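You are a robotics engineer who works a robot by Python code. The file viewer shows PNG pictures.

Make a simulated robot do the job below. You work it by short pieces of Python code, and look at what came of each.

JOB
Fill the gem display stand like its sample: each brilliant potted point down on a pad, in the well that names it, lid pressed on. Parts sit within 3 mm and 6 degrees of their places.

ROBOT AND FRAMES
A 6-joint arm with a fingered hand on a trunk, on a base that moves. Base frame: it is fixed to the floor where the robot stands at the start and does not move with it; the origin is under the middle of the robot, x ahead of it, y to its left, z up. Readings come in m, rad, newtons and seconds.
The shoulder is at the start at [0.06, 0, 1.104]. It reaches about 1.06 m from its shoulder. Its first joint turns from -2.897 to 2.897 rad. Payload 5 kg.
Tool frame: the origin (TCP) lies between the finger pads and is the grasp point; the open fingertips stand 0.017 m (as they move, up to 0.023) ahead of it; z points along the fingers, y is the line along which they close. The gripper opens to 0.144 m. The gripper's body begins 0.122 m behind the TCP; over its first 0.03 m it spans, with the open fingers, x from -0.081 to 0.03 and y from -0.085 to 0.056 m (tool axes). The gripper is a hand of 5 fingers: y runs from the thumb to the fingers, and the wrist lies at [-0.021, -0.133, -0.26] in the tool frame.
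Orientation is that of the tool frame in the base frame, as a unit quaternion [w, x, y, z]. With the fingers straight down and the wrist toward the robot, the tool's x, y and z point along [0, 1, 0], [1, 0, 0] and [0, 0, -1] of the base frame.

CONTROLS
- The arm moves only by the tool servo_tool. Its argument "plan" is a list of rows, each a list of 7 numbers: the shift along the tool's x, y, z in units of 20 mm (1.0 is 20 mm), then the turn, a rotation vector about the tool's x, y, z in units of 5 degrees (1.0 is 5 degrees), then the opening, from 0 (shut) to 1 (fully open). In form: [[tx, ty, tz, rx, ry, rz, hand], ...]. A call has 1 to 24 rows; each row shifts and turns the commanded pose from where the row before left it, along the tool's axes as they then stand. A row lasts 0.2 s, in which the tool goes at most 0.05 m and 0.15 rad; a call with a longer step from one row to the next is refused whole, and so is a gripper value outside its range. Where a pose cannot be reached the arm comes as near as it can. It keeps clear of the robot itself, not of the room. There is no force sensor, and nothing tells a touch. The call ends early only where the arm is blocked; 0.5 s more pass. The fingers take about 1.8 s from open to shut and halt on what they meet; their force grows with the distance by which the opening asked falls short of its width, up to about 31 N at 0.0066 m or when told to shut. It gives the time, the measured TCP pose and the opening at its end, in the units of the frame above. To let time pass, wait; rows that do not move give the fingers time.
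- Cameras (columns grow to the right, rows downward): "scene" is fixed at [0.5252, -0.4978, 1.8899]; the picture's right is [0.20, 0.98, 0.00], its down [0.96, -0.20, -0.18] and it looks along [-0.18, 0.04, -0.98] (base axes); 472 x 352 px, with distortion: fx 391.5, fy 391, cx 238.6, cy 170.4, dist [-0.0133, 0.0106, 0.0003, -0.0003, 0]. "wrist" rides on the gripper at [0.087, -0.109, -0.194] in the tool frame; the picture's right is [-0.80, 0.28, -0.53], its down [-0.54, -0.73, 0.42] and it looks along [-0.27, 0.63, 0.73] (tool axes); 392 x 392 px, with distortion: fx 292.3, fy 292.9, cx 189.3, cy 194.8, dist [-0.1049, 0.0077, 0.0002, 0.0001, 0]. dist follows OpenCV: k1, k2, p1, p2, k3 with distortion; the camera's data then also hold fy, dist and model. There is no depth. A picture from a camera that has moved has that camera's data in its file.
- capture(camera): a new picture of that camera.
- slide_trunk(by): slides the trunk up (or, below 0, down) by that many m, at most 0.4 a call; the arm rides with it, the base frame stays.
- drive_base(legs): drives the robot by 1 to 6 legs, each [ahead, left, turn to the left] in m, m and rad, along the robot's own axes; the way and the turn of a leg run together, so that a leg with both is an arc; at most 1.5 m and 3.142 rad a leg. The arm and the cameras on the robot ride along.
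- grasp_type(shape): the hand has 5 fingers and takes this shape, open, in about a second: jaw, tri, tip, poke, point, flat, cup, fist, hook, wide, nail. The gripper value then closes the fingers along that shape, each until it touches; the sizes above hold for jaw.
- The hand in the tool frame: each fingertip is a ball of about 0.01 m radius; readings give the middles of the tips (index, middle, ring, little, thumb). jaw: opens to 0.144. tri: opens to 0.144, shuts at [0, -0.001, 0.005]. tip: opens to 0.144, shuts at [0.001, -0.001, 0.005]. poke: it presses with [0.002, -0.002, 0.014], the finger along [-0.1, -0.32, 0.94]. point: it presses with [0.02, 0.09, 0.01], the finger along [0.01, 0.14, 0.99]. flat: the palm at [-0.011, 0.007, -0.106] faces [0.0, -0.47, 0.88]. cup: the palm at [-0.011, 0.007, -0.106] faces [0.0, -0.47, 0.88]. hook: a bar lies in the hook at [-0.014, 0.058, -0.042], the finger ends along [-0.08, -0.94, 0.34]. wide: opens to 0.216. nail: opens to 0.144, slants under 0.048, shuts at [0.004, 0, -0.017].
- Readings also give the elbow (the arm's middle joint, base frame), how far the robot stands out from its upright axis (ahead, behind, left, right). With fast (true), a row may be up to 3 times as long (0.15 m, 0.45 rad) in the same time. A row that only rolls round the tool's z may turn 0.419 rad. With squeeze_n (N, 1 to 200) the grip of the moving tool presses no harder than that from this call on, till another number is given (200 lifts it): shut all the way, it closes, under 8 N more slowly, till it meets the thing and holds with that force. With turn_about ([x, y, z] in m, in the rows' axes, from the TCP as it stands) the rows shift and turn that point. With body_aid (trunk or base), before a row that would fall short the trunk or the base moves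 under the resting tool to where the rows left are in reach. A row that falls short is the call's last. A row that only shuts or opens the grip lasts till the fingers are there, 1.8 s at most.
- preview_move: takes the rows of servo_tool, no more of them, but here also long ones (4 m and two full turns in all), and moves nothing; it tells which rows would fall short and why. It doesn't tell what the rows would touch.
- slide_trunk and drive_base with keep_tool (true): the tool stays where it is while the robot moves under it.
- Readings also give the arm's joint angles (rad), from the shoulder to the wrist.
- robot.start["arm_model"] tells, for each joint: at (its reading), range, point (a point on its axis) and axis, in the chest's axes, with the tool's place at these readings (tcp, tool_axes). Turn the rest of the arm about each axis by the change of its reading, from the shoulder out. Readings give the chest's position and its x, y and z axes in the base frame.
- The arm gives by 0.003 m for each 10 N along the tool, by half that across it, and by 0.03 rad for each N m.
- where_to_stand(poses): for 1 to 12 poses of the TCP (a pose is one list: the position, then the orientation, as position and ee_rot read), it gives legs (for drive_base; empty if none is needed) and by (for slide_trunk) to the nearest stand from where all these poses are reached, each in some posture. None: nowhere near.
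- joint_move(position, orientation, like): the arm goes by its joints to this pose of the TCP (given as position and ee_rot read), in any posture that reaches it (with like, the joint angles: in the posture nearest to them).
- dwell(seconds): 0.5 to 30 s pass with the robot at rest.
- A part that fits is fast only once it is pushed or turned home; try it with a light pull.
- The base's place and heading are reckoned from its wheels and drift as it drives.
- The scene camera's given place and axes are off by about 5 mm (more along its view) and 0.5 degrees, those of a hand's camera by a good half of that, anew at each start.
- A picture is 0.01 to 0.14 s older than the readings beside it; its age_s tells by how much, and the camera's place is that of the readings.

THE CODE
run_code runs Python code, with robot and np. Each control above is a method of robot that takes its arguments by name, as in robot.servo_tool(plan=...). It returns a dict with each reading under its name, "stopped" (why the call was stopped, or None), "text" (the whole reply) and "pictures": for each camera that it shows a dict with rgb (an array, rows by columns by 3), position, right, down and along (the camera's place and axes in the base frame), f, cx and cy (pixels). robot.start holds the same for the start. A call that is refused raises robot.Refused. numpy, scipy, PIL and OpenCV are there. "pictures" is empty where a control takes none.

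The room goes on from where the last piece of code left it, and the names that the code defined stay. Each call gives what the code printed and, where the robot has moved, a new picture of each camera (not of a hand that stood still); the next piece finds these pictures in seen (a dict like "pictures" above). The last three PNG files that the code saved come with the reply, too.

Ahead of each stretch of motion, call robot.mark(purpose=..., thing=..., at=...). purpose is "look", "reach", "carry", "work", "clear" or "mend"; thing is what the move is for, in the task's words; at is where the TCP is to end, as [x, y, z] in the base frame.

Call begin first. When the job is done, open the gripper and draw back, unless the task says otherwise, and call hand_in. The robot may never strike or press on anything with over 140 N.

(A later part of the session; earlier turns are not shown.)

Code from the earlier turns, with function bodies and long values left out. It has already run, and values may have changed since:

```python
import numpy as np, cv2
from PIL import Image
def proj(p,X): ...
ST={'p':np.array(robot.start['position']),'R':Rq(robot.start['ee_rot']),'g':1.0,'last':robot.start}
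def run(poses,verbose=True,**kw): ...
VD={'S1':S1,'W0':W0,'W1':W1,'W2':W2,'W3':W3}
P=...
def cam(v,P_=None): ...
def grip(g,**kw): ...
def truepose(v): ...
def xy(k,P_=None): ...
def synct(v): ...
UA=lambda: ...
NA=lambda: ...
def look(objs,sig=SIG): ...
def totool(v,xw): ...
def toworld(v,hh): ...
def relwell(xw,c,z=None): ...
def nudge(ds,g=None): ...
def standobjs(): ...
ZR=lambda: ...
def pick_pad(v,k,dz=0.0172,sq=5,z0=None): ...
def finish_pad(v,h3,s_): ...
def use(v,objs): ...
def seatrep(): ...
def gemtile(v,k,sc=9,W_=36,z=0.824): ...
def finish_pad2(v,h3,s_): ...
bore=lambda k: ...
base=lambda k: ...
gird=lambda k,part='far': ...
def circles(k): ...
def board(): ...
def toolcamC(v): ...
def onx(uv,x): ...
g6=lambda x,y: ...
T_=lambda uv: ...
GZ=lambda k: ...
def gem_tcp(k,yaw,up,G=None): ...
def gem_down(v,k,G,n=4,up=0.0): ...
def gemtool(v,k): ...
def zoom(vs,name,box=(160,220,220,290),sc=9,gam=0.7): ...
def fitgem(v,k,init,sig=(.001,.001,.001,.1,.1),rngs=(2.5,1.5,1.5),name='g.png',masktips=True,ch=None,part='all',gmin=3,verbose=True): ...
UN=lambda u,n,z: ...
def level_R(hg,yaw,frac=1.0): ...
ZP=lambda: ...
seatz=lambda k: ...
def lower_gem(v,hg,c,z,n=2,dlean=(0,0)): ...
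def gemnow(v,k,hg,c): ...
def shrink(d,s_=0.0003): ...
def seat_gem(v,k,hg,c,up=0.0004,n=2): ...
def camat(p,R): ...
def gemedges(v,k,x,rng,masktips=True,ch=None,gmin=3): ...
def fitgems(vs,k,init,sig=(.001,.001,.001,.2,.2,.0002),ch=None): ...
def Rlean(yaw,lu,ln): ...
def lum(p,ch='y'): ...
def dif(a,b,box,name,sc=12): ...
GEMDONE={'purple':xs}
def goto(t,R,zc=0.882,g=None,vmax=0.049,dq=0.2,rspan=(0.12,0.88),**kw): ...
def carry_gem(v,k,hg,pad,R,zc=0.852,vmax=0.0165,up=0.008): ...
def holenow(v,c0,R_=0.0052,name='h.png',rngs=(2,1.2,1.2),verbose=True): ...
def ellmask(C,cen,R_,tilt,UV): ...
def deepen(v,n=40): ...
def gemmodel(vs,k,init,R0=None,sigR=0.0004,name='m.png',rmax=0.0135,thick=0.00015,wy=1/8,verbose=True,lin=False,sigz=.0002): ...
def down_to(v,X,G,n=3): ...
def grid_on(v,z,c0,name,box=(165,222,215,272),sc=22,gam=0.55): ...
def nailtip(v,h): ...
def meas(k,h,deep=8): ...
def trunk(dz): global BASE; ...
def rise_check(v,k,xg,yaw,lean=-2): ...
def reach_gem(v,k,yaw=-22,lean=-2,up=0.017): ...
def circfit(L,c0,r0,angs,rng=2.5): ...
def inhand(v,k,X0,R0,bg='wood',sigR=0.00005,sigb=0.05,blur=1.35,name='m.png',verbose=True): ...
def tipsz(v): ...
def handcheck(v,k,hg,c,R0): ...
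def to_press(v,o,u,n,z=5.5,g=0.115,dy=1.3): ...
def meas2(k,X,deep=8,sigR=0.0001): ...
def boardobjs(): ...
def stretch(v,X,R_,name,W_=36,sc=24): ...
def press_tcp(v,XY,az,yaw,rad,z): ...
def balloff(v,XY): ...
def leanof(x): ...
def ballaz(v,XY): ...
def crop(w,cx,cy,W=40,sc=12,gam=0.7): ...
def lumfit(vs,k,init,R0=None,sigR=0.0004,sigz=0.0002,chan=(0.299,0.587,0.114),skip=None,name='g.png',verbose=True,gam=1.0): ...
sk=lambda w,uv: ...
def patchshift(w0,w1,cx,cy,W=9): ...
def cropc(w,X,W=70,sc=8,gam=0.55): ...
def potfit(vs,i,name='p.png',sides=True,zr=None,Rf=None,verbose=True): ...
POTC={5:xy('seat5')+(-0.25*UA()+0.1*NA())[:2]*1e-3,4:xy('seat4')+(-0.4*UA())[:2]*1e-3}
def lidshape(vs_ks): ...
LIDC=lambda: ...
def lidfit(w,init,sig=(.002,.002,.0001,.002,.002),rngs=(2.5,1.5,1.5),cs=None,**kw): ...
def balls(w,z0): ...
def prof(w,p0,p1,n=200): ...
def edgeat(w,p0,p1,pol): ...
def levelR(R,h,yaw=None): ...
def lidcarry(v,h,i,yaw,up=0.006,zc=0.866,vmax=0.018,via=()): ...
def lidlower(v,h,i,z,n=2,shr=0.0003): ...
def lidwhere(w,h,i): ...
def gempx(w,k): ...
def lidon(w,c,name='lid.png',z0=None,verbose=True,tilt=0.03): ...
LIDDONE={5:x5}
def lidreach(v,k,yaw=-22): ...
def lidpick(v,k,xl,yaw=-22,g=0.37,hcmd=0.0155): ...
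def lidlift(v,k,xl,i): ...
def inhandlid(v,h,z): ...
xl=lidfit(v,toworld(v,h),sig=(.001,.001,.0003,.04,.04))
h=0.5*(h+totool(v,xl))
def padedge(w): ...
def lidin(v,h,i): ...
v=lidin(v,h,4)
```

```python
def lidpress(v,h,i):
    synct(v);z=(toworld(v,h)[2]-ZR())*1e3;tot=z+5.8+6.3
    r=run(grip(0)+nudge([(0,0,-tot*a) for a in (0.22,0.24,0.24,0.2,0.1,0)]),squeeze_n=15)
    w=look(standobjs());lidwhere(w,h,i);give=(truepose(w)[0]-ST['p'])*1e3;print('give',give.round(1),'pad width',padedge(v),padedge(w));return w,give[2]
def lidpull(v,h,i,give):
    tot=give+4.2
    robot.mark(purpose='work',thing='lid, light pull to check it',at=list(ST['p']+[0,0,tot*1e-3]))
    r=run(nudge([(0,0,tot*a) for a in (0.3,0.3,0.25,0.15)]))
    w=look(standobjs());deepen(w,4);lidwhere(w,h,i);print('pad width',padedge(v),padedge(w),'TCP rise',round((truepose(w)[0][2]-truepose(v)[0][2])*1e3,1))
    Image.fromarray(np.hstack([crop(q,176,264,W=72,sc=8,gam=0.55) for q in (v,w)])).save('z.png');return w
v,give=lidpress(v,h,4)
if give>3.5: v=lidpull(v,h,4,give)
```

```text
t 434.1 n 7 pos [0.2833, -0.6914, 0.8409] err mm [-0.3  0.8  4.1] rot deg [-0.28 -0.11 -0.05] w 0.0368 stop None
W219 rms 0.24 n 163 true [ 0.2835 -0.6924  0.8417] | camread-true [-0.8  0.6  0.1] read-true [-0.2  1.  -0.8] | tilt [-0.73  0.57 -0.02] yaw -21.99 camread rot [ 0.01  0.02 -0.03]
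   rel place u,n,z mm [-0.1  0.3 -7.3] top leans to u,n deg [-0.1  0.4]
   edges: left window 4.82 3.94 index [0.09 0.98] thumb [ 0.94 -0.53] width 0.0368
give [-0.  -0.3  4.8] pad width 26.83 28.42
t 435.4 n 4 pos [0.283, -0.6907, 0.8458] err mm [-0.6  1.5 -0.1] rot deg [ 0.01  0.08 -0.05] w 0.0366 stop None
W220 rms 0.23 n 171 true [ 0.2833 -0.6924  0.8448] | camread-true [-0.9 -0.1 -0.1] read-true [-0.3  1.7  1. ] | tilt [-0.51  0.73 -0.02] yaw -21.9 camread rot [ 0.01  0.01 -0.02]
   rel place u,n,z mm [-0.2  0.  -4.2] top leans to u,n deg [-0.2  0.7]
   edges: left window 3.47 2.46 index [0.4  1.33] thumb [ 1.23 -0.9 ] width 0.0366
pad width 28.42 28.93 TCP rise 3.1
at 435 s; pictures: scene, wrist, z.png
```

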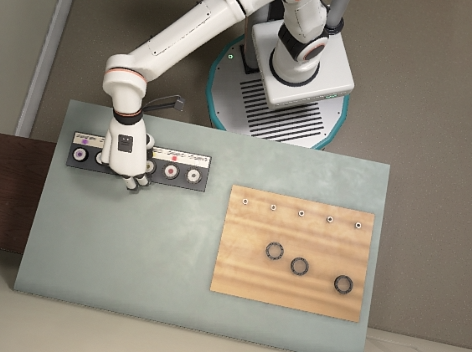

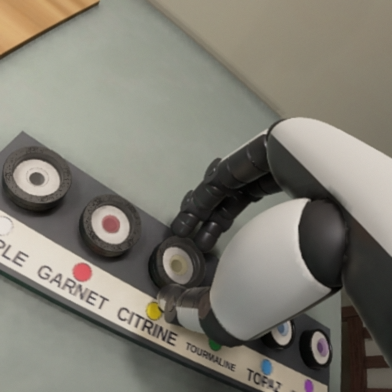

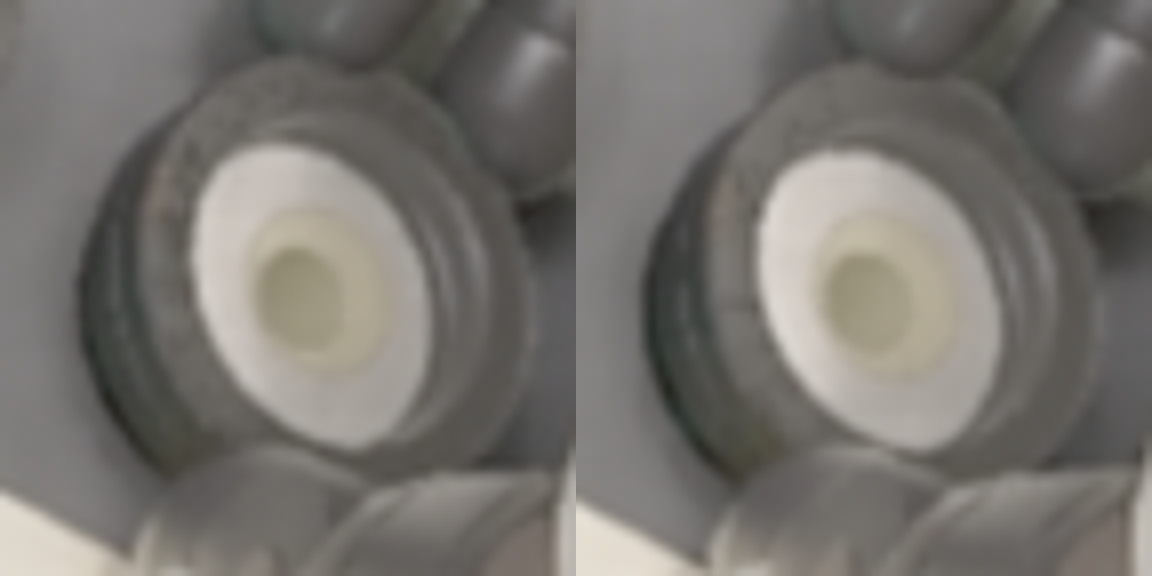

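```python
wa=v;r=trunk(2.5)
v=look(standobjs());deepen(v,4);lidwhere(v,h,4);print('pad width',padedge(wa),padedge(v))
Image.fromarray(np.hstack([crop(q,176,264,W=72,sc=8,gam=0.55) for q in (wa,v)])).save('z.png')
```

```text
W221 rms 0.24 n 168 true [ 0.2835 -0.6924  0.8473] | camread-true [-0.4  0.6  0.4] read-true [-0.7 -0.3 -0.6] | tilt [-0.56  0.77 -0.02] yaw -21.91 camread rot [-0.    0.01  0.  ]
   rel place u,n,z mm [-0.1  0.2 -1.7] top leans to u,n deg [-0.2  0.7]
   edges: left window 2.96 2.04 index [-0.02  1.02] thumb [-0.43 -0.6 ] width 0.0363
pad width 28.93 29.06
at 436 s; pictures: scene, wrist, z.png
```

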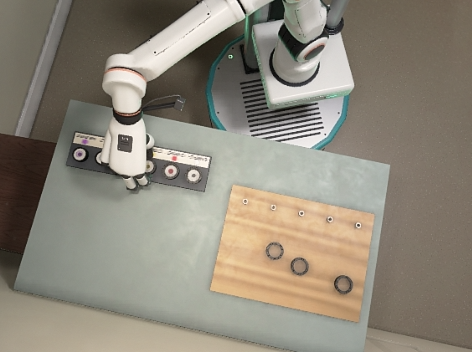

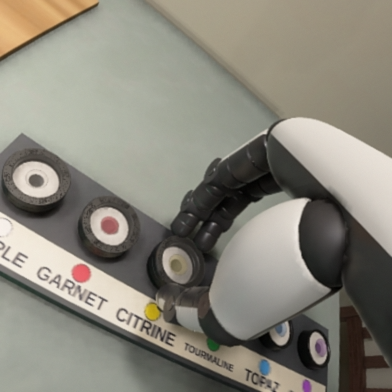

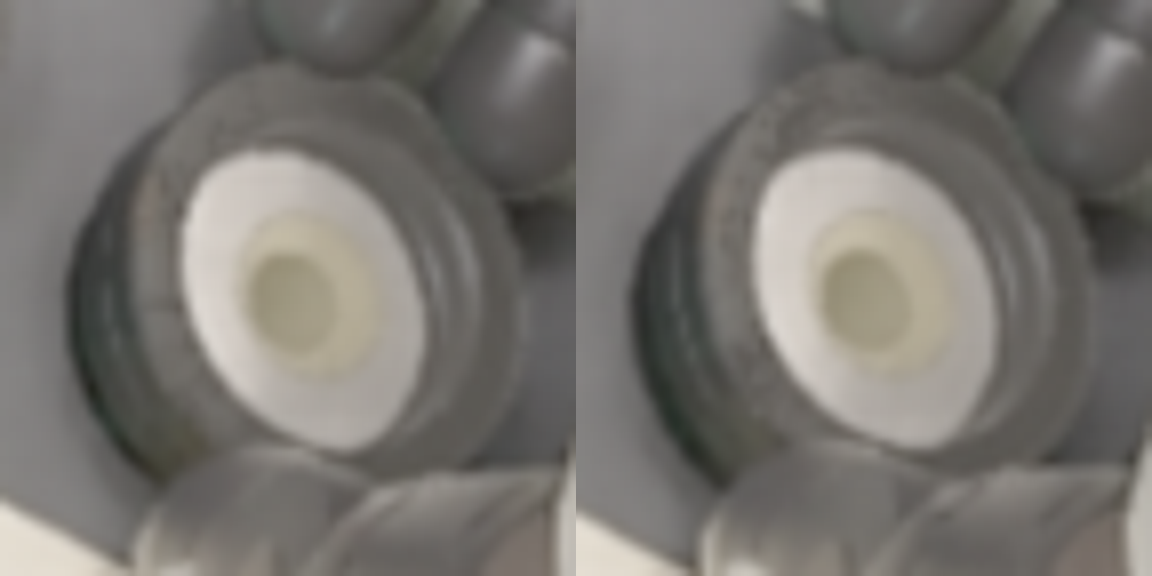

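```python
def lidfinish(v,h,i,k,dz=None):
    synct(v);dz=dz or (toworld(v,h)[2]-ZR())*1e3+5.9
    robot.mark(purpose='work',thing='lidded pot, back down in its well',at=list(ST['p']-[0,0,dz*1e-3]))
    r=run(nudge([(0,0,-dz*a) for a in (0.5,0.32,0.18)]))
    v=look(standobjs());lidwhere(v,h,i)
    synct(v);robot.mark(purpose='clear',thing='lid',at=list(ST['p']+[0,0,0.03]))
    r=run(grip(0.42),squeeze_n=5)
    v=look(standobjs());deepen(v,12);LIDDONE[i]=lidon(v,POTC[i])
    xg=fitgem(v,k,GEMDONE[k][:3],sig=(.001,.001,.0003,.2,.2),masktips=False);xs=fitgems([v],k,xg[:3],sig=(.001,.001,.0002,.2,.2,.0004));xm=gemmodel([v],k,xs[:3],rmax=0.0125,lin=True)
    relwell(np.r_[xs[:5]],xy(f'well{i}')*0+WC(i),seatz(k));return v
WC=lambda i:xy(f'well{i}')
v=lidfinish(v,h,4,'yellow')
```

```text
t 436.8 n 3 pos [0.2816, -0.6935, 0.8433] err mm [-1.9 -1.1  0.3] rot deg [-0.05  0.11 -0.1 ] w 0.0363 stop None
W222 rms 0.28 n 172 true [ 0.2834 -0.6925  0.8438] | camread-true [0.2 0.4 0.6] read-true [-1.8 -1.  -0.5] | tilt [-0.49  0.76 -0.02] yaw -21.92 camread rot [ 0.01 -0.01  0.01]
   rel place u,n,z mm [-0.2  0.2 -5.1] top leans to u,n deg [-0.2  0.7]
   edges: left window 3.37 2.27 index [-0.04  1.07] thumb [ 0.22 -1.88] width 0.0363
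t 438.5 n 1 pos [0.2831, -0.6926, 0.8426] err mm [-0.3 -0.1 -1.2] rot deg [-0.12  0.11 -0.09] w 0.0597 stop None
W223 rms 0.26 n 161 true [ 0.2837 -0.6924  0.843 ] | camread-true [-0.7 -1.4 -0.8] read-true [-0.6 -0.2 -0.4] | tilt [-0.56  0.77 -0.02] yaw -21.92 camread rot [-0.05  0.03 -0.02]
   rel place u,n,z mm [-0.1  0.2 18.6] top leans to u,n deg [-0.2  0. ]
W223 yellow [ 0.2827 -0.6911  0.8339] leans u,n [1.9 1.9] sd [1.  1.2] n 60 rms 0.16 | in tool [ 0.9 -1.5  9.1]
['W223'] yellow [ 0.2827 -0.6911  0.8339] R 8.54 leans u,n [2.6 0.6] sd [1.4 1.4] [0.09 0.14 0.2 ] n [60]
['W223'] yellow [ 0.2824 -0.6909  0.8343] R 8.7 LEANS u,n [0.7 2.6] sd [0.1 0.2] blur [ 0.64  1.21 -0.35] rms 1.45 shadow [ 0.1 -1.6 -0.2] 0.64 hole u,n [0.2  0.25 0.12]
   rel place u,n,z mm [ 0.6 -0.6 -0.1] top leans to u,n deg [2.6 0.6]
at 438 s; pictures: scene, wrist, lid.png, g.png, m.png
```

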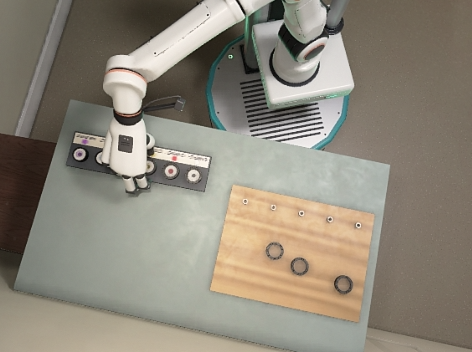

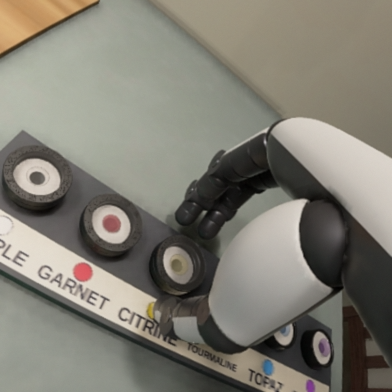

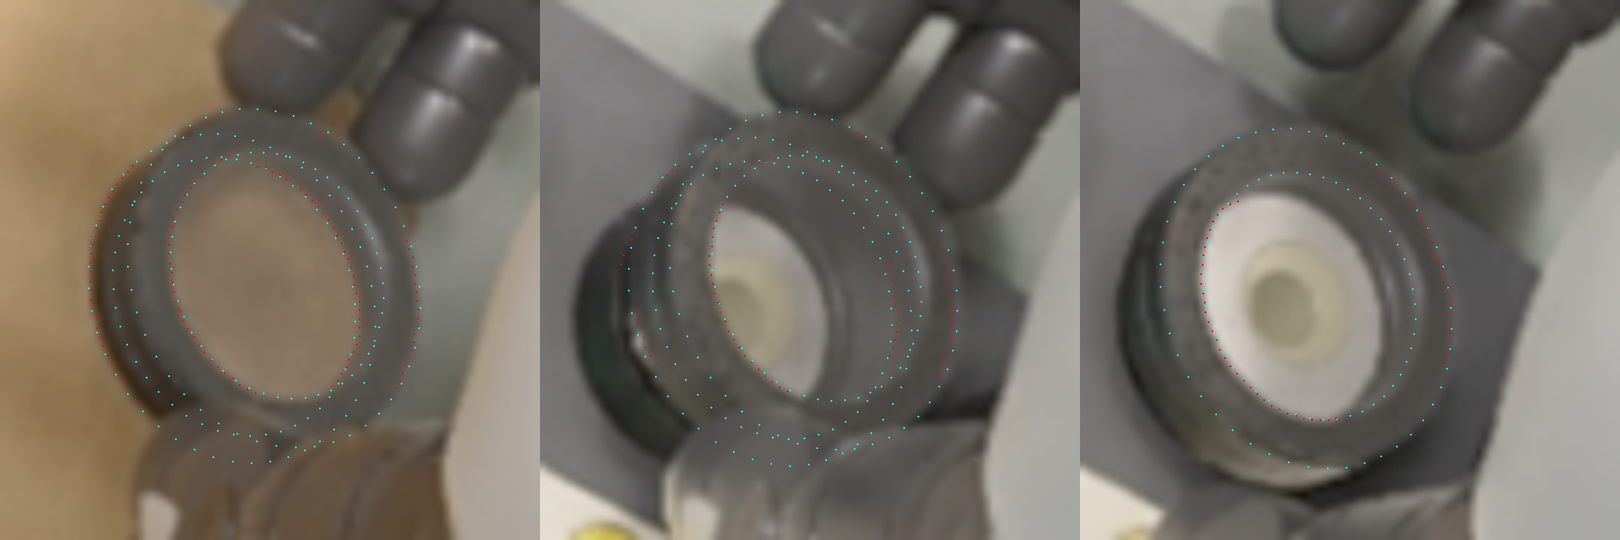

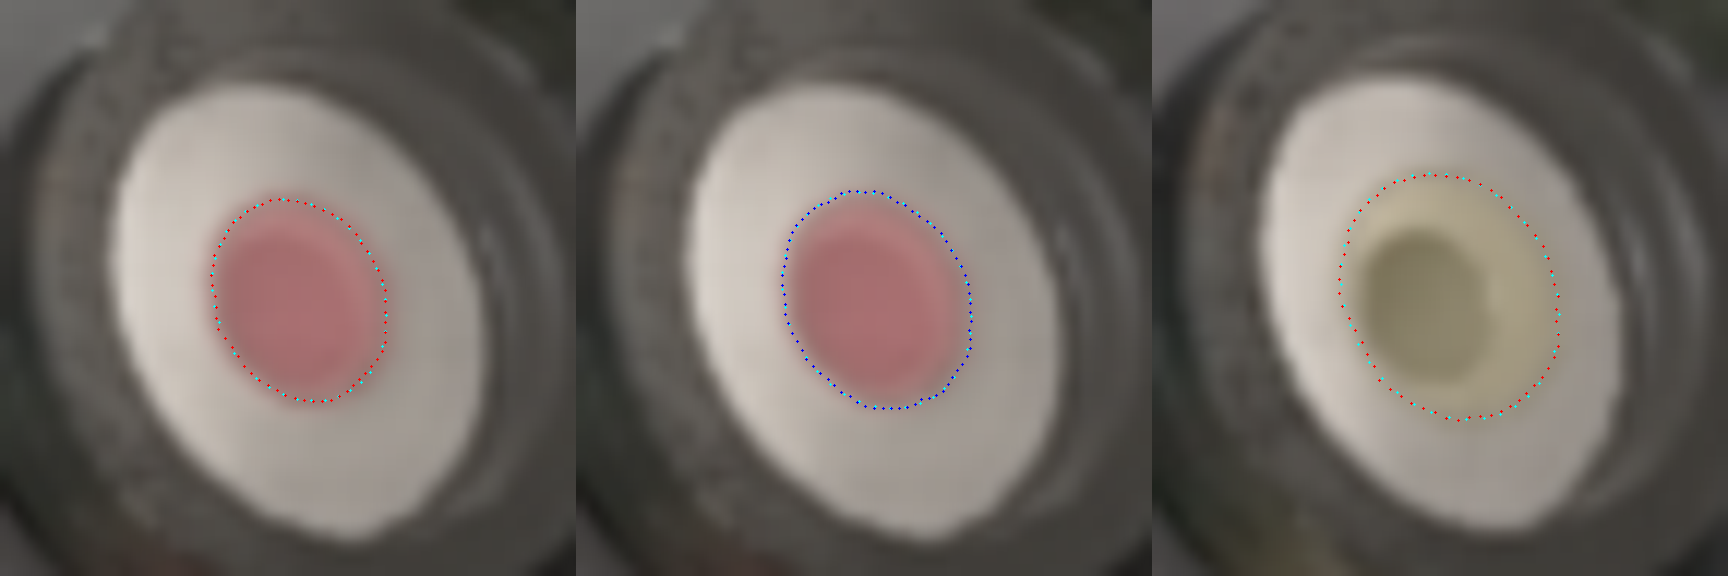

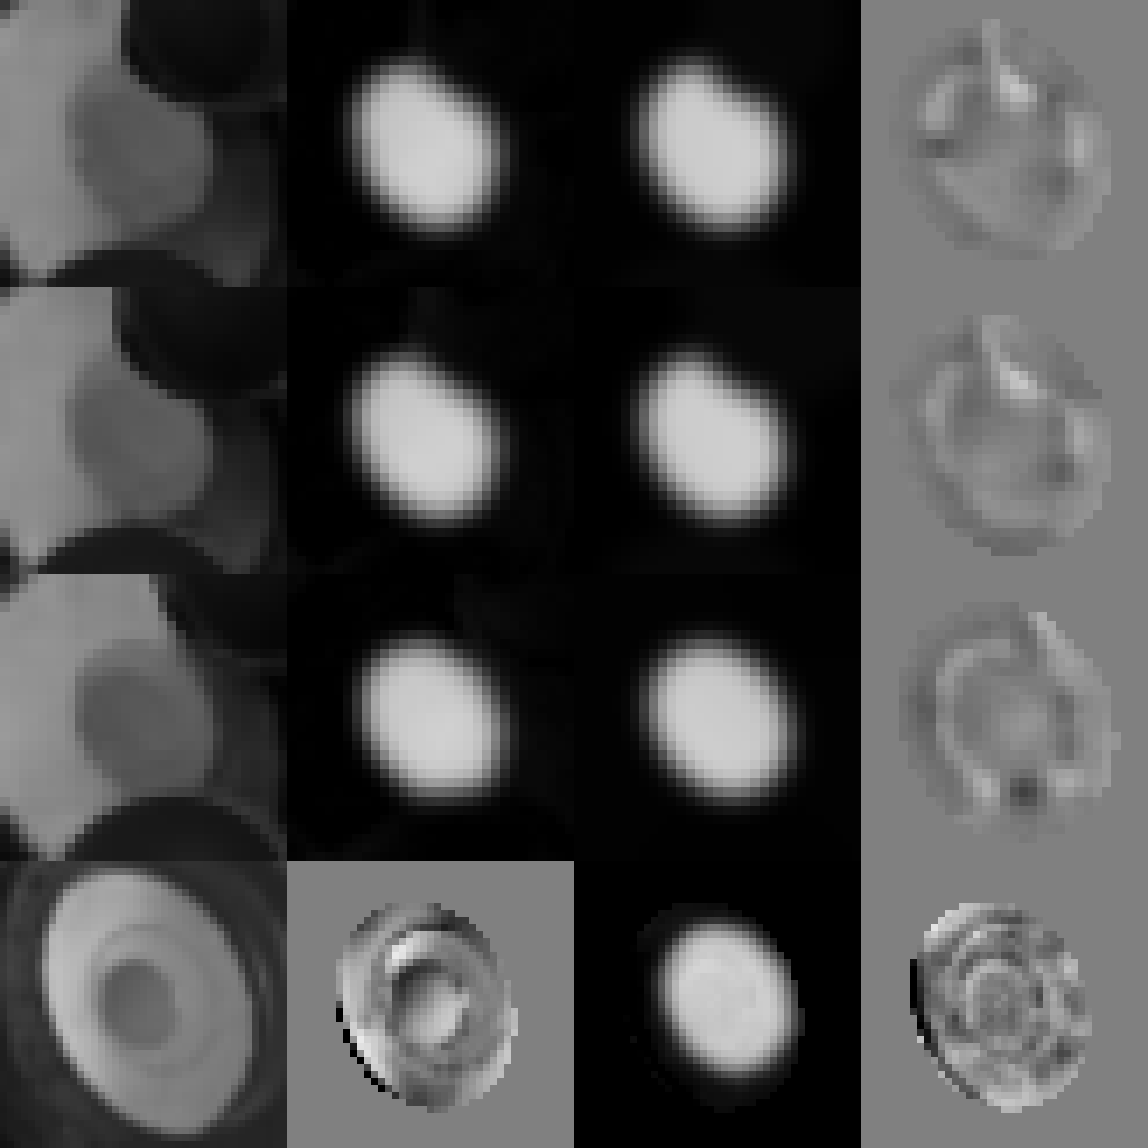

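```python
def visible(w,i):
    C=cam(w);a=np.linspace(0,6.28,24);c=xy(f'seat{i}');X=np.vstack([np.c_[c[0]+.02*np.cos(a),c[1]+.02*np.sin(a),np.full(24,z)] for z in (ZR(),P['zs'])])
    if ((X-C['position'])@C['along']).min()<0.05: return 0
    uv=proj(C,X);ok=(uv>3).all(1)&(uv<388).all(1);mk=VD[w]['mask'];return (ok&(mk[np.clip(uv[:,1].astype(int),0,391),np.clip(uv[:,0].astype(int),0,391)]==0)).mean()
P['potRn_']=P['potRn'];P['potRn']=0.0200;Rsave=P['potR'];P['potR']=0.0204
for i in (3,2,1):
    for n in range(100,224):
        w=f'W{n}'
        if w in VD and truepose(w)[0][1]<-0.6 and visible(w,i)>0.72 and (n<150 or n%4==0 or n in(165,182,194,223,215)):
            try: print(round(visible(w,i),2),round(np.linalg.norm(cam(w)['position'][:2]-xy(f'seat{i}')),2),end=' ');potfit([w],i,name=None)
            except Exception as e: print(w,'x')
P['potR']=Rsave
```

```text
0.79 0.13 ['W100'] pot 3 shift u,n -0.24 0.64 Rtop,Rfoot [20.34 21.43] sd [0.23 0.09 0.17 0.21] n [33, 19]
0.79 0.13 ['W101'] pot 3 shift u,n -0.27 0.7 Rtop,Rfoot [20.31 21.46] sd [0.21 0.08 0.16 0.19] n [33, 21]
0.79 0.13 ['W102'] pot 3 shift u,n -0.28 0.62 Rtop,Rfoot [20.39 21.36] sd [0.22 0.08 0.17 0.2 ] n [33, 21]
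1.0 0.11 ['W108'] pot 3 shift u,n -0.25 0.57 Rtop,Rfoot [20.44 21.4 ] sd [0.16 0.08 0.12 0.14] n [40, 29]
1.0 0.11 ['W109'] pot 3 shift u,n -0.35 0.34 Rtop,Rfoot [20.56 21.21] sd [0.15 0.08 0.11 0.13] n [40, 30]
1.0 0.11 ['W110'] pot 3 shift u,n -0.4 0.34 Rtop,Rfoot [20.58 21.25] sd [0.15 0.08 0.11 0.14] n [40, 28]
1.0 0.12 ['W111'] pot 3 shift u,n -0.4 0.45 Rtop,Rfoot [20.52 21.33] sd [0.15 0.08 0.11 0.14] n [40, 29]
1.0 0.12 ['W112'] pot 3 shift u,n -0.37 0.32 Rtop,Rfoot [20.57 21.24] sd [0.15 0.08 0.11 0.13] n [40, 30]
1.0 0.12 ['W113'] pot 3 shift u,n -0.39 0.4 Rtop,Rfoot [20.53 21.28] sd [0.15 0.08 0.11 0.13] n [40, 30]
1.0 0.12 ['W114'] pot 3 shift u,n -0.34 0.09 Rtop,Rfoot [20.69 21.02] sd [0.15 0.11 0.13 0.15] n [39, 30]
1.0 0.12 ['W115'] pot 3 shift u,n -0.34 0.56 Rtop,Rfoot [20.42 21.4 ] sd [0.15 0.08 0.11 0.13] n [40, 30]
1.0 0.12 ['W116'] pot 3 shift u,n -0.42 0.44 Rtop,Rfoot [20.49 21.36] sd [0.14 0.08 0.11 0.13] n [40, 30]
1.0 0.12 ['W117'] pot 3 shift u,n -0.44 0.33 Rtop,Rfoot [20.56 21.26] sd [0.14 0.08 0.11 0.12] n [40, 30]
1.0 0.12 ['W118'] pot 3 shift u,n -0.46 0.3 Rtop,Rfoot [20.54 21.24] sd [0.15 0.09 0.11 0.14] n [40, 29]
1.0 0.12 ['W119'] pot 3 shift u,n -0.37 0.4 Rtop,Rfoot [20.52 21.27] sd [0.14 0.08 0.11 0.13] n [40, 30]
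1.0 0.12 ['W120'] pot 3 shift u,n -0.41 0.32 Rtop,Rfoot [20.55 21.23] sd [0.14 0.08 0.11 0.13] n [40, 29]
1.0 0.12 ['W121'] pot 3 shift u,n -0.43 0.29 Rtop,Rfoot [20.58 21.21] sd [0.14 0.08 0.11 0.13] n [40, 30]
1.0 0.12 ['W122'] pot 3 shift u,n -0.44 0.27 Rtop,Rfoot [20.58 21.21] sd [0.15 0.09 0.11 0.13] n [40, 29]
1.0 0.12 ['W123'] pot 3 shift u,n -0.37 0.43 Rtop,Rfoot [20.51 21.31] sd [0.15 0.09 0.11 0.13] n [40, 30]
1.0 0.12 ['W124'] pot 3 shift u,n -0.31 0.46 Rtop,Rfoot [20.45 21.31] sd [0.15 0.09 0.11 0.14] n [40, 28]
1.0 0.12 ['W125'] pot 3 shift u,n -0.31 0.41 Rtop,Rfoot [20.44 21.31] sd [0.15 0.09 0.11 0.13] n [40, 29]
1.0 0.12 ['W126'] pot 3 shift u,n -0.33 0.41 Rtop,Rfoot [20.44 21.32] sd [0.15 0.09 0.11 0.13] n [40, 29]
1.0 0.12 ['W127'] pot 3 shift u,n -0.32 0.49 Rtop,Rfoot [20.4  21.36] sd [0.15 0.09 0.11 0.13] n [40, 28]
1.0 0.12 ['W128'] pot 3 shift u,n -0.32 0.43 Rtop,Rfoot [20.45 21.32] sd [0.15 0.09 0.12 0.14] n [40, 29]
1.0 0.12 ['W129'] pot 3 shift u,n -0.33 0.52 Rtop,Rfoot [20.42 21.37] sd [0.15 0.09 0.11 0.14] n [40, 28]
1.0 0.12 ['W130'] pot 3 shift u,n -0.33 0.12 Rtop,Rfoot [20.65 21.05] sd [0.15 0.11 0.12 0.15] n [40, 29]
1.0 0.11 ['W100'] pot 2 shift u,n -0.24 -0.16 Rtop,Rfoot [20.45 21.15] sd [0.15 0.09 0.11 0.14] n [40, 28]
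1.0 0.11 ['W101'] pot 2 shift u,n -0.22 -0.19 Rtop,Rfoot [20.46 21.11] sd [0.15 0.1  0.12 0.14] n [40, 27]
1.0 0.11 ['W102'] pot 2 shift u,n -0.25 -0.19 Rtop,Rfoot [20.5  21.11] sd [0.14 0.09 0.11 0.14] n [40, 27]
1.0 0.12 ['W103'] pot 2 shift u,n -0.23 -0.34 Rtop,Rfoot [20.63 21.07] sd [0.16 0.12 0.14 0.15] n [36, 30]
0.92 0.29 ['W182'] pot 2 shift u,n -0.74 -1.0 Rtop,Rfoot [20.38 20.91] sd [0.13 0.33 0.19 0.3 ] n [40, 24]
0.77 0.3 ['W194'] pot 2 shift u,n -0.48 -1.4 Rtop,Rfoot [20.4  20.54] sd [0.13 0.3  0.18 0.23] n [40, 21]
1.0 0.29 ['W204'] pot 2 shift u,n -1.47 -0.84 Rtop,Rfoot [20.04 21.91] sd [0.12 0.29 0.17 0.25] n [39, 29]
1.0 0.29 ['W208'] pot 2 shift u,n -1.73 -0.88 Rtop,Rfoot [20.03 22.06] sd [0.12 0.29 0.17 0.26] n [40, 28]
0.75 0.15 ['W103'] pot 1 shift u,n -0.62 -0.35 Rtop,Rfoot [20.39 21.04] sd [0.15 0.23 0.19 0.19] n [13, 30]
0.85 0.3 ['W165'] pot 1 shift u,n -0.94 -0.29 Rtop,Rfoot [20.08 21.51] sd [0.13 0.28 0.17 0.27] n [38, 22]
1.0 0.35 ['W182'] pot 1 shift u,n -1.11 -0.16 Rtop,Rfoot [20.28 21.36] sd [0.12 0.34 0.2  0.26] n [40, 30]
1.0 0.36 ['W194'] pot 1 shift u,n -1.04 -0.45 Rtop,Rfoot [20.25 21.24] sd [0.12 0.33 0.2  0.25] n [36, 30]
0.79 0.35 ['W204'] pot 1 shift u,n -0.11 -0.81 Rtop,Rfoot [20.18 20.79] sd [0.15 0.33 0.22 0.23] n [16, 30]
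0.79 0.35 ['W208'] pot 1 shift u,n -0.57 -0.76 Rtop,Rfoot [20.14 21.  ] sd [0.15 0.37 0.22 0.26] n [15, 30]
1.0 0.3 ['W215'] pot 1 shift u,n -1.25 -0.03 Rtop,Rfoot [20.12 21.49] sd [0.11 0.29 0.18 0.23] n [38, 29]
1.0 0.31 ['W216'] pot 1 shift u,n -0.77 -0.19 Rtop,Rfoot [20.2  21.27] sd [0.11 0.31 0.19 0.23] n [36, 30]
1.0 0.3 ['W220'] pot 1 shift u,n -0.79 -0.13 Rtop,Rfoot [20.19 21.33] sd [0.1  0.29 0.17 0.22] n [39, 30]
1.0 0.3 ['W223'] pot 1 shift u,n -1.14 0.07 Rtop,Rfoot [20.23 21.46] sd [0.12 0.32 0.2  0.24] n [38, 30]
at 438 s; pictures: none, as the robot has not moved
```

```python
P['potR']=0.0206;P['potRn']=0.0202
for i in (3,2,1):
    print('well-seat',((xy(f'well{i}')-xy(f'seat{i}'))@np.c_[UA()[:2],NA()[:2]]*1e3).round(2))
    for n in range(100,166):
        w=f'W{n}'
        if w in VD and truepose(w)[0][1]<-0.6 and visible(w,i)>0.45 and np.linalg.norm(cam(w)['position'][:2]-xy(f'seat{i}'))<0.2 and n>{3:131,2:122,1:100}[i]:
            try: print(round(visible(w,i),2),round(truepose(w)[0][2],3),end=' ');potfit([w],i,name=None)
            except Exception as e: print(w,'x')
P['potR']=Rsave
for kk,i in (('green',3),('blue',2),('purple',1)): print(kk,((GEMDONE[kk][:2]-xy(f'well{i}'))@np.c_[UA()[:2],NA()[:2]]*1e3).round(2))
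```

```text
well-seat [-0.13 -0.32]
well-seat [ 0.07 -0.86]
0.71 0.881 ['W130'] pot 2 shift u,n -0.36 -0.61 Rtop,Rfoot [19.35 21.05] sd [0.18 0.24 0.2  0.21] n [12, 29]
well-seat [-0.31 -0.92]
0.75 0.881 ['W103'] pot 1 shift u,n -0.61 -0.36 Rtop,Rfoot [20.41 21.03] sd [0.15 0.22 0.18 0.19] n [13, 30]
green [0.35 0.73]
blue [-0.12 -1.03]
purple [0.34 1.19]
at 438 s; pictures: none, as the robot has not moved
```

```python
un=lambda a,b:(a*UA()+b*NA())[:2]*1e-3
POTC[3]=xy('seat3')+un(-0.25,0.2);POTC[2]=xy('seat2')+un(-0.35,-0.7);POTC[1]=xy('seat1')+un(-0.55,-0.4)
v,xl=lidreach(v,'lid3')
v,xl=lidpick(v,'lid3',xl,hcmd=0.0152)
```

```text
(np.float64(0.027708951333542974), 'lid4')
13 every row is in reach | min q6 0.74 max dq [0.1  0.04 0.   0.05 0.08 0.06 0.15]
t 441.9 n 13 pos [0.5713, -0.3966, 0.8527] err mm [-0.9  1.1  0.6] rot deg [-0.    0.18 -0.18] w 0.059 stop None
W224 rms 0.1 n 202 true [ 0.5715 -0.3968  0.8528] | camread-true [0.1 0.2 0.4] read-true [-0.2  0.2 -0.1] | tilt [-0.09 -0.1  -0.  ] yaw -22.24 camread rot [ 0.03 -0.02 -0.03]
W224 part [ 0.5724 -0.398   0.8101] tilt [-0. -0.] sd [0.1 0.1 0.1] [0.1 0.1] rms 0.2 n 162 | in tool [-0.8  0.  42.7]
lid shift [ 0.  -0.1]
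t 443.2 n 4 pos [0.5707, -0.3997, 0.8262] err mm [-1.5 -2.   0.9] rot deg [-0.01  0.18  0.3 ] w 0.0532 stop None
W225 rms 0.1 n 179 true [ 0.5713 -0.3989  0.8263] | camread-true [-0.8  0.2  0.3] read-true [-0.6 -0.8 -0.1] | tilt [-0.   -0.02  0.  ] yaw -21.65 camread rot [0.03 0.01 0.02]
TCP h 16.1 ball centres h (index, middle, thumb) [np.float64(11.1), np.float64(11.1), np.float64(10.9)] tips [[11.5, 37.5, 6.0], [-11.6, 36.8, 6.0], [0.2, -35.8, 4.3]]
W225 part [ 0.5723 -0.3981  0.8101] tilt [-0. -0.] sd [0.1 0.1 0.1] [0.1 0.1] rms 0.24 n 144 | in tool [ 1.1  0.1 16.2]
at 443 s; pictures: scene, wrist, lid.png
```

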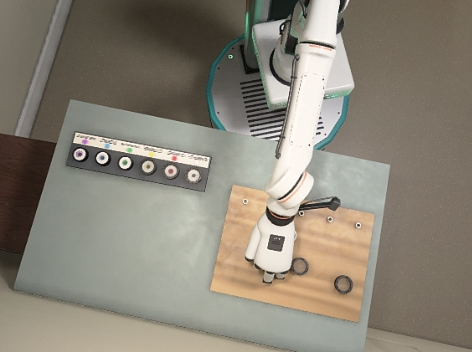

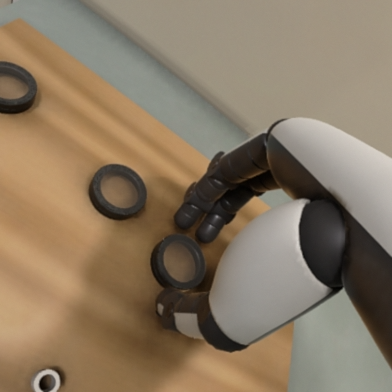

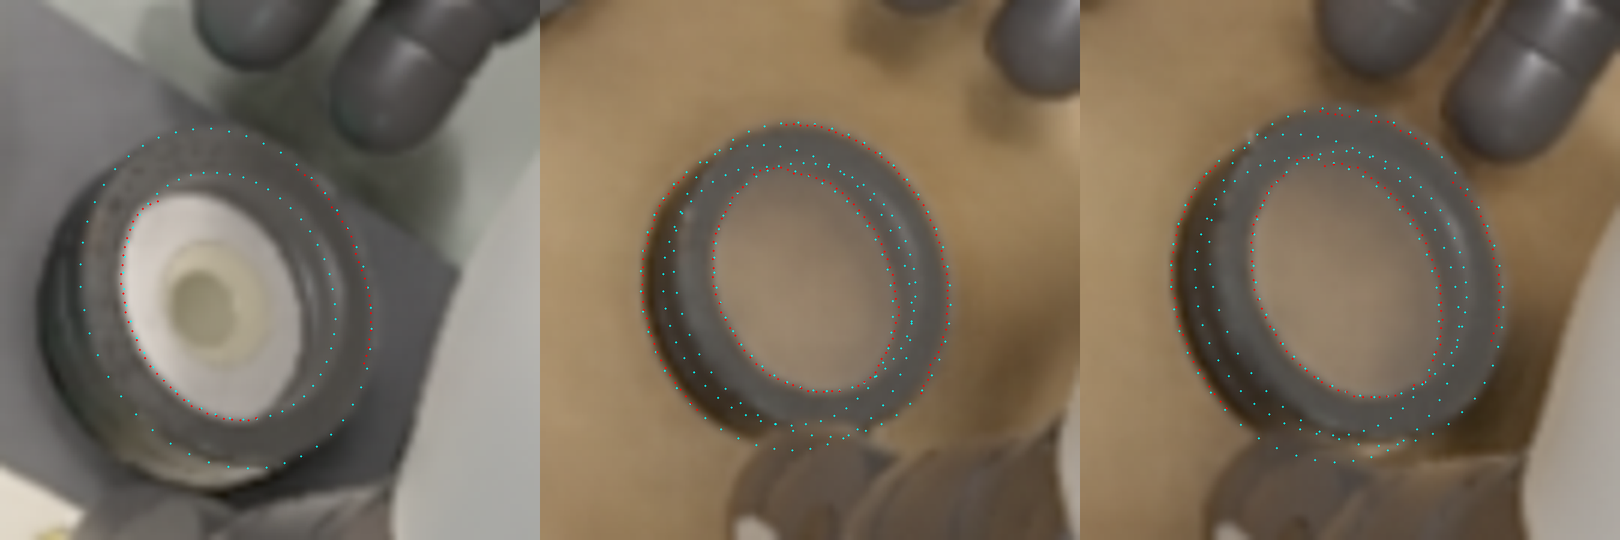

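```python
v,h=lidlift(v,'lid3',xl,3)
h=inhandlid(v,h,h[2]);print(h.round(4));wl=v
if h[2]<0.0178 and VD[v]['w']>0.037:
    v=lidcarry(v,h,3,-22,up=0.005,vmax=0.0195);deepen(v,4)
    WREF=v;lidwhere(wl,h,3);lidwhere(v,h,3)
    xl=lidfit(v,toworld(v,h),sig=(.001,.001,.0003,.04,.04));relwell(xl,POTC[3],ZR())
    Image.fromarray(np.hstack([crop(w,176,264,W=72,sc=8,gam=0.55) for w in (wl,v)])).save('z.png')
```

```text
t 444.9 n 2 pos [0.5702, -0.3992, 0.8265] err mm [-1.1 -0.3  0.2] rot deg [ 0.09  0.27 -0.05] w 0.0398 stop None
[[0.0134, 0.0286, 0.0052], [-0.0118, 0.0282, 0.0045]] [-0.0005, -0.033, 0.0044] (array([ 1.3, -1. ]), np.float64(32.0))
W226 rms 0.09 n 151 true [ 0.5709 -0.3983  0.8265] | camread-true [-0.7  0.2  0.3] read-true [-0.7 -0.9 -0. ] | tilt [0.04 0.05 0.  ] yaw -21.65 camread rot [0.02 0.01 0.01]
TCP h 16.4 ball centres h (index, middle, thumb) [np.float64(11.9), np.float64(12.6), np.float64(11.1)] tips [[13.4, 28.6, 5.2], [-11.8, 28.2, 4.5], [-0.5, -33.0, 4.4]]
W226 part [ 0.5714 -0.3972  0.8099] tilt [-0.1 -0.5] sd [0.2 0.3 0.4] [0.3 0.4] rms 0.23 n 120 | in tool [ 1.3 -0.3 16.7]
t 446.2 n 4 pos [0.5723, -0.3984, 0.8381] err mm [ 1.4 -0.1 -1.4] rot deg [-0.24  0.   -0.06] w 0.0395 stop None
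W227 rms 0.2 n 147 true [ 0.5727 -0.3985  0.8383] | camread-true [-0.   0.6 -0.2] read-true [-0.4  0.1 -0.2] | tilt [-0.05 -0.04 -0.  ] yaw -21.67 camread rot [ 0.03 -0.01 -0.03]
W227 part [ 0.5744 -0.3982  0.8196] tilt [ 0.8 -0.8] sd [0.3 0.5 0.8] [0.4 0.4] rms 0.23 n 119 | in tool [ 0.9  0.9 18.7]
[ 1.300e-03 -3.000e-04  1.670e-02 -1.200e-03  1.580e-02 -9.999e-01] [ 9.000e-04  9.000e-04  1.870e-02 -1.860e-02  1.960e-02 -9.996e-01]
   rel place u,n,z mm [0.6 2.  9.5] top leans to u,n deg [-1.  -0.4]
W227 part [ 0.574  -0.3978  0.8204] tilt [ 1.1 -0.7] sd [0.1 0.1 0.1] [0.3 0.4] rms 0.2 n 119 | in tool [ 1.2  0.5 17.9]
[ 1.200e-03  5.000e-04  1.790e-02 -2.290e-02  2.230e-02 -9.995e-01]
at 446 s; pictures: scene, wrist, lid.png
```

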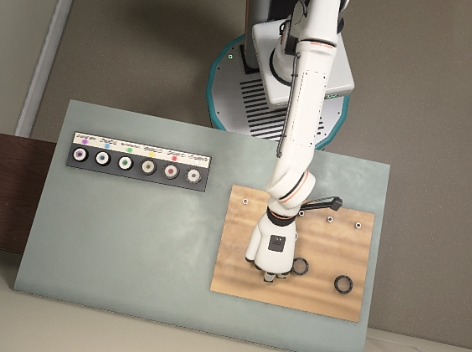

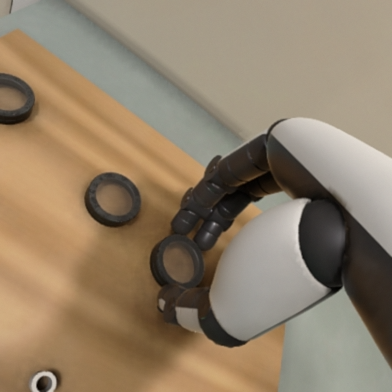

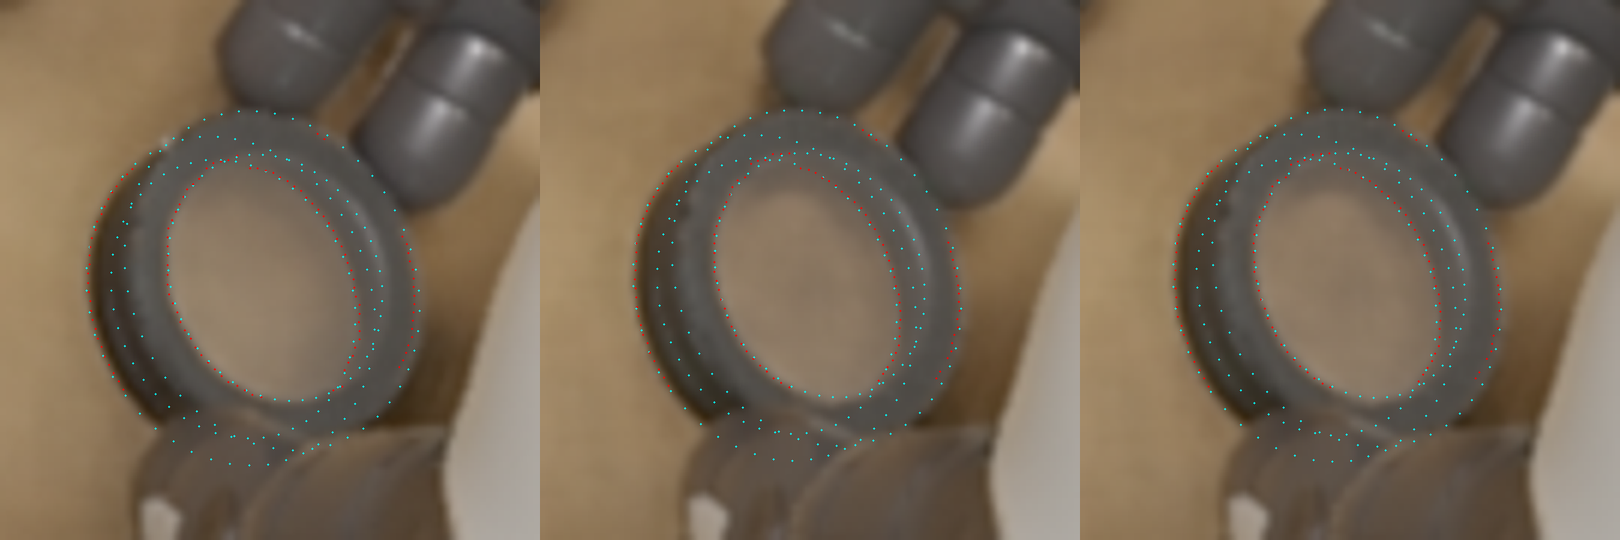

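```python
h=inhandlid(v,h,0.0171);print(h.round(4));wl=v
def lidover(v,h,i,yaw=-22,**kw):
    global WREF
    wl=v;v=lidcarry(v,h,i,yaw,up=0.005,vmax=0.0195,**kw);deepen(v,4)
    WREF=v;lidwhere(wl,h,i);lidwhere(v,h,i)
    xl=lidfit(v,toworld(v,h),sig=(.001,.001,.0003,.04,.04));relwell(xl,POTC[i],ZR())
    Image.fromarray(np.hstack([crop(w,176,264,W=72,sc=8,gam=0.55) for w in (wl,v)])).save('z.png');return v,xl
v,xl=lidover(v,h,3)
```

```text
W227 part [ 0.5737 -0.3973  0.8212] tilt [ 1.4 -0.6] sd [0.1 0.1 0.1] [0.3 0.4] rms 0.21 n 117 | in tool [ 1.5  0.  17.1]
[ 0.0015  0.      0.0171 -0.0266  0.026  -0.9993]
24 every row is in reach | min q6 0.71 max dq [0.04 0.02 0.   0.03 0.04 0.03 0.06]
t 450.4 n 15 pos [0.4093, -0.579, 0.8657] err mm [-3.   0.2 -0.3] rot deg [-0.04  0.22 -0.19] w 0.0395 stop None
t 453.8 n 15 pos [0.257, -0.7512, 0.8523] err mm [-1.5  1.2 -1.6] rot deg [ 0.13  0.26 -0.04] w 0.0395 stop None
W228 rms 0.4 n 81 true [ 0.2579 -0.7521  0.8516] | camread-true [ 0.  -0.1  0.2] read-true [-0.9  0.9  0.7] | tilt [-1.2   0.72 -0.03] yaw -22.06 camread rot [-0.02  0.01  0.05]
   rel place u,n,z mm [446.4 158.2 -10.6] top leans to u,n deg [-1.5 -0.1]
   edges: left window 3.52 3.29 index [0.   0.47] thumb [-0.15  0.13] width 0.0395
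   rel place u,n,z mm [ 0.  -0.7  2.7] top leans to u,n deg [-0.1  0.2]
   edges: left window 3.52 3.34 index [0. 0.] thumb [0. 0.] width 0.0395
W228 part [ 0.2582 -0.7507  0.8344] tilt [1.8 1.6] sd [0.2 0.2 0.3] [0.4 0.7] rms 0.27 n 69 | in tool [ 1.8 -0.7 17.1]
   rel place u,n,z mm [ 0.3 -1.4  2.7] top leans to u,n deg [-1.1  2.2]
at 454 s; pictures: scene, wrist, lid.png, z.png
```

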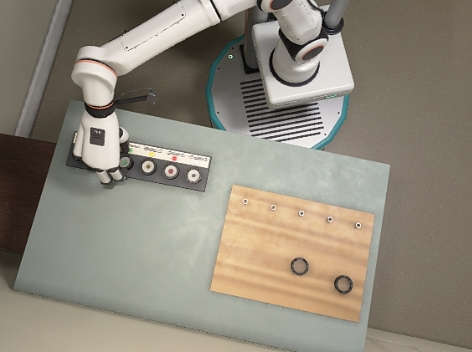

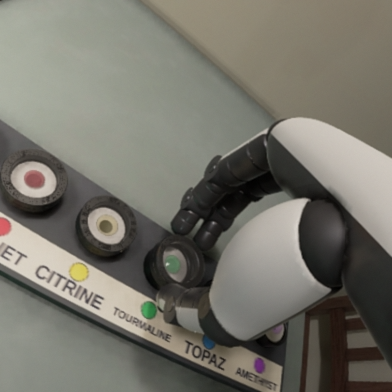

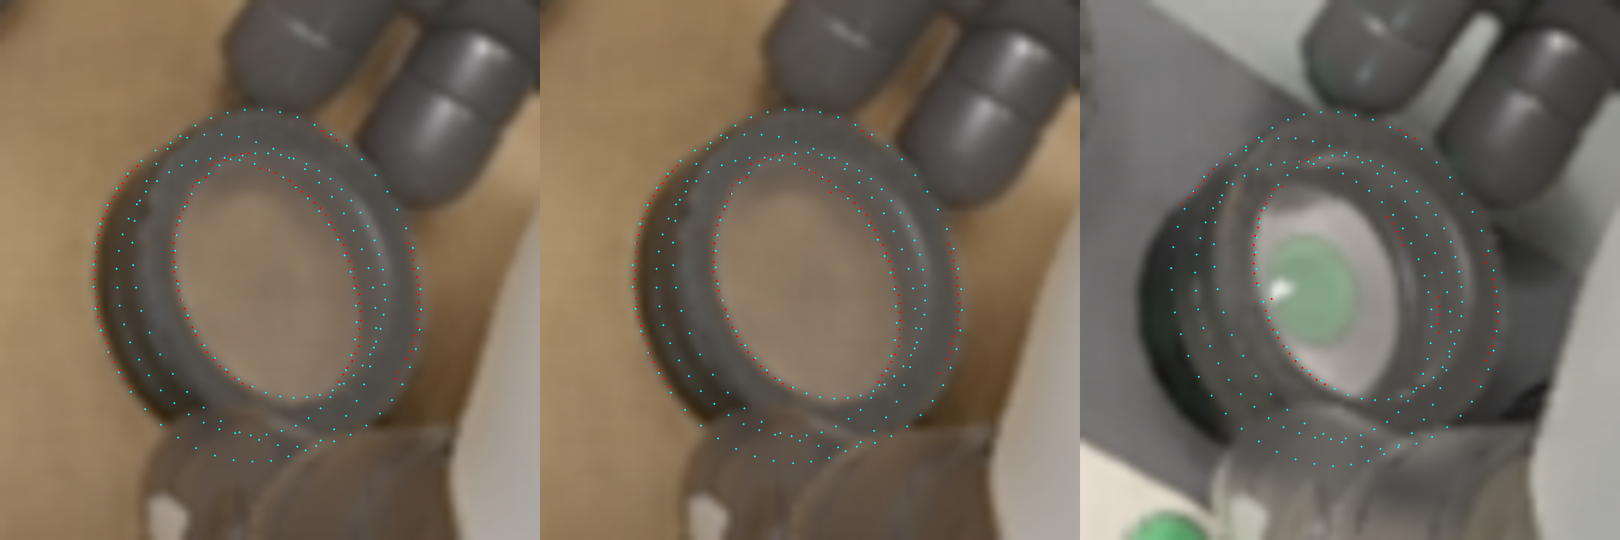

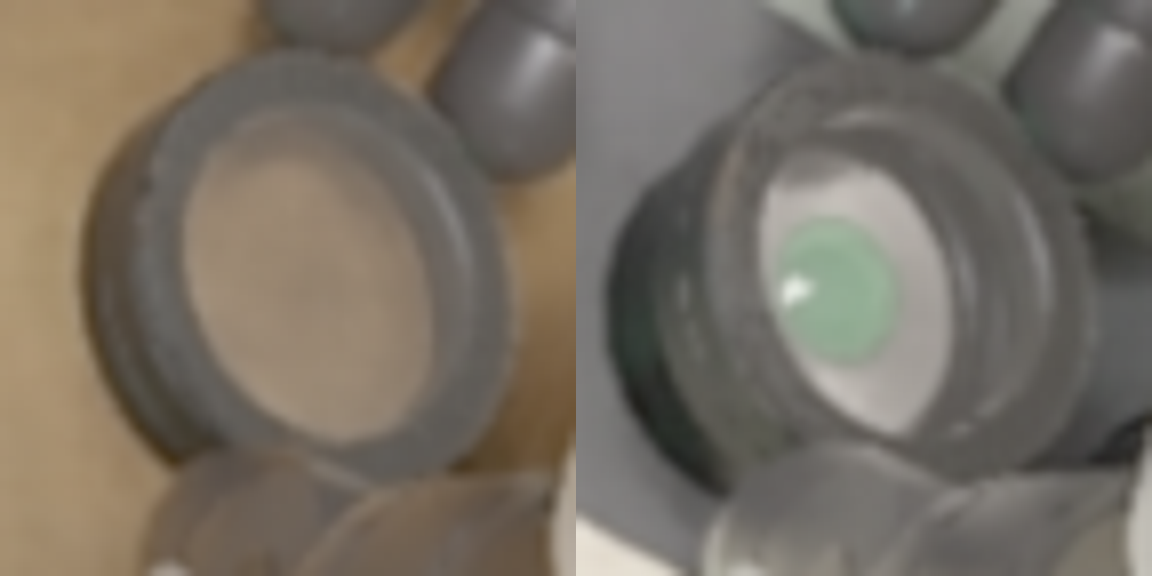

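```python
GEMDONE['red'][:2]=[0.3073,-0.63225];GEMDONE['yellow'][:2]=[0.2827,-0.6911]
def gemoff(w,ks):
    for kk in ks:
        x=fitgem(w,kk,np.r_[GEMDONE[kk][:2],seatz(kk)],sig=(.001,.001,.00002,.02,.02),masktips=False,verbose=False);print('   ',kk,'seen - known u,n',((x[:2]-GEMDONE[kk][:2])@np.c_[UA()[:2],NA()[:2]]*1e3).round(2))
gemoff(v,('red','yellow','green'))
```

```text
    red seen - known u,n [ 0.33 -0.14]
    yellow seen - known u,n [ 0.24 -0.32]
    green seen - known u,n [ 0.41 -0.29]
at 454 s; pictures: g.png
```

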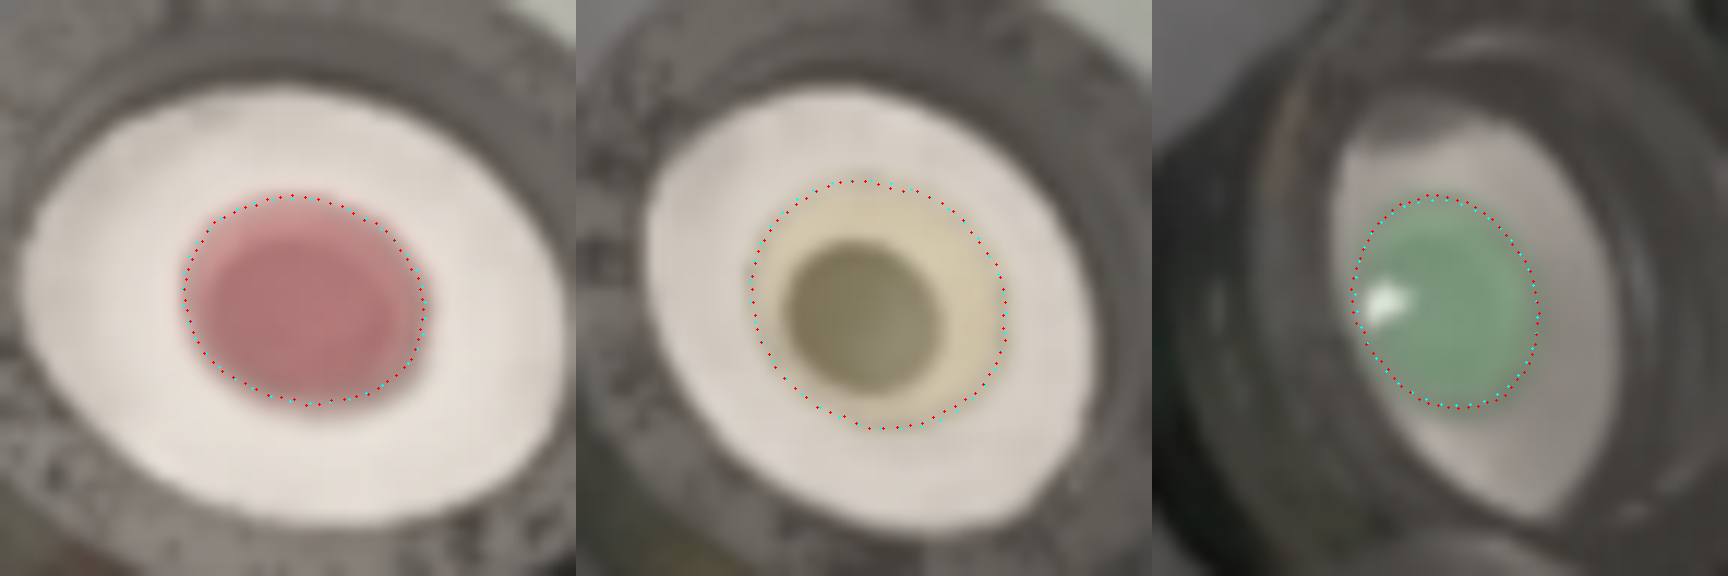

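```python
v=lidin(v,h,3)
```

```text
W229 rms 0.3 n 72 true [ 0.2575 -0.752   0.8458] | camread-true [-0.3  1.3 -0.1] read-true [-0.8  1.2  0.9] | tilt [-1.16  0.7  -0.03] yaw -22.05 camread rot [0.04 0.01 0.03]
   rel place u,n,z mm [-0.  -1.1 -3.1] top leans to u,n deg [-0.2  0.2]
   edges: left window 3.47 3.2 index [ 0.   -0.01] thumb [-0. -0.] width 0.0395
pad width 23.13 26.78
at 455 s; pictures: scene, wrist, z.png
```

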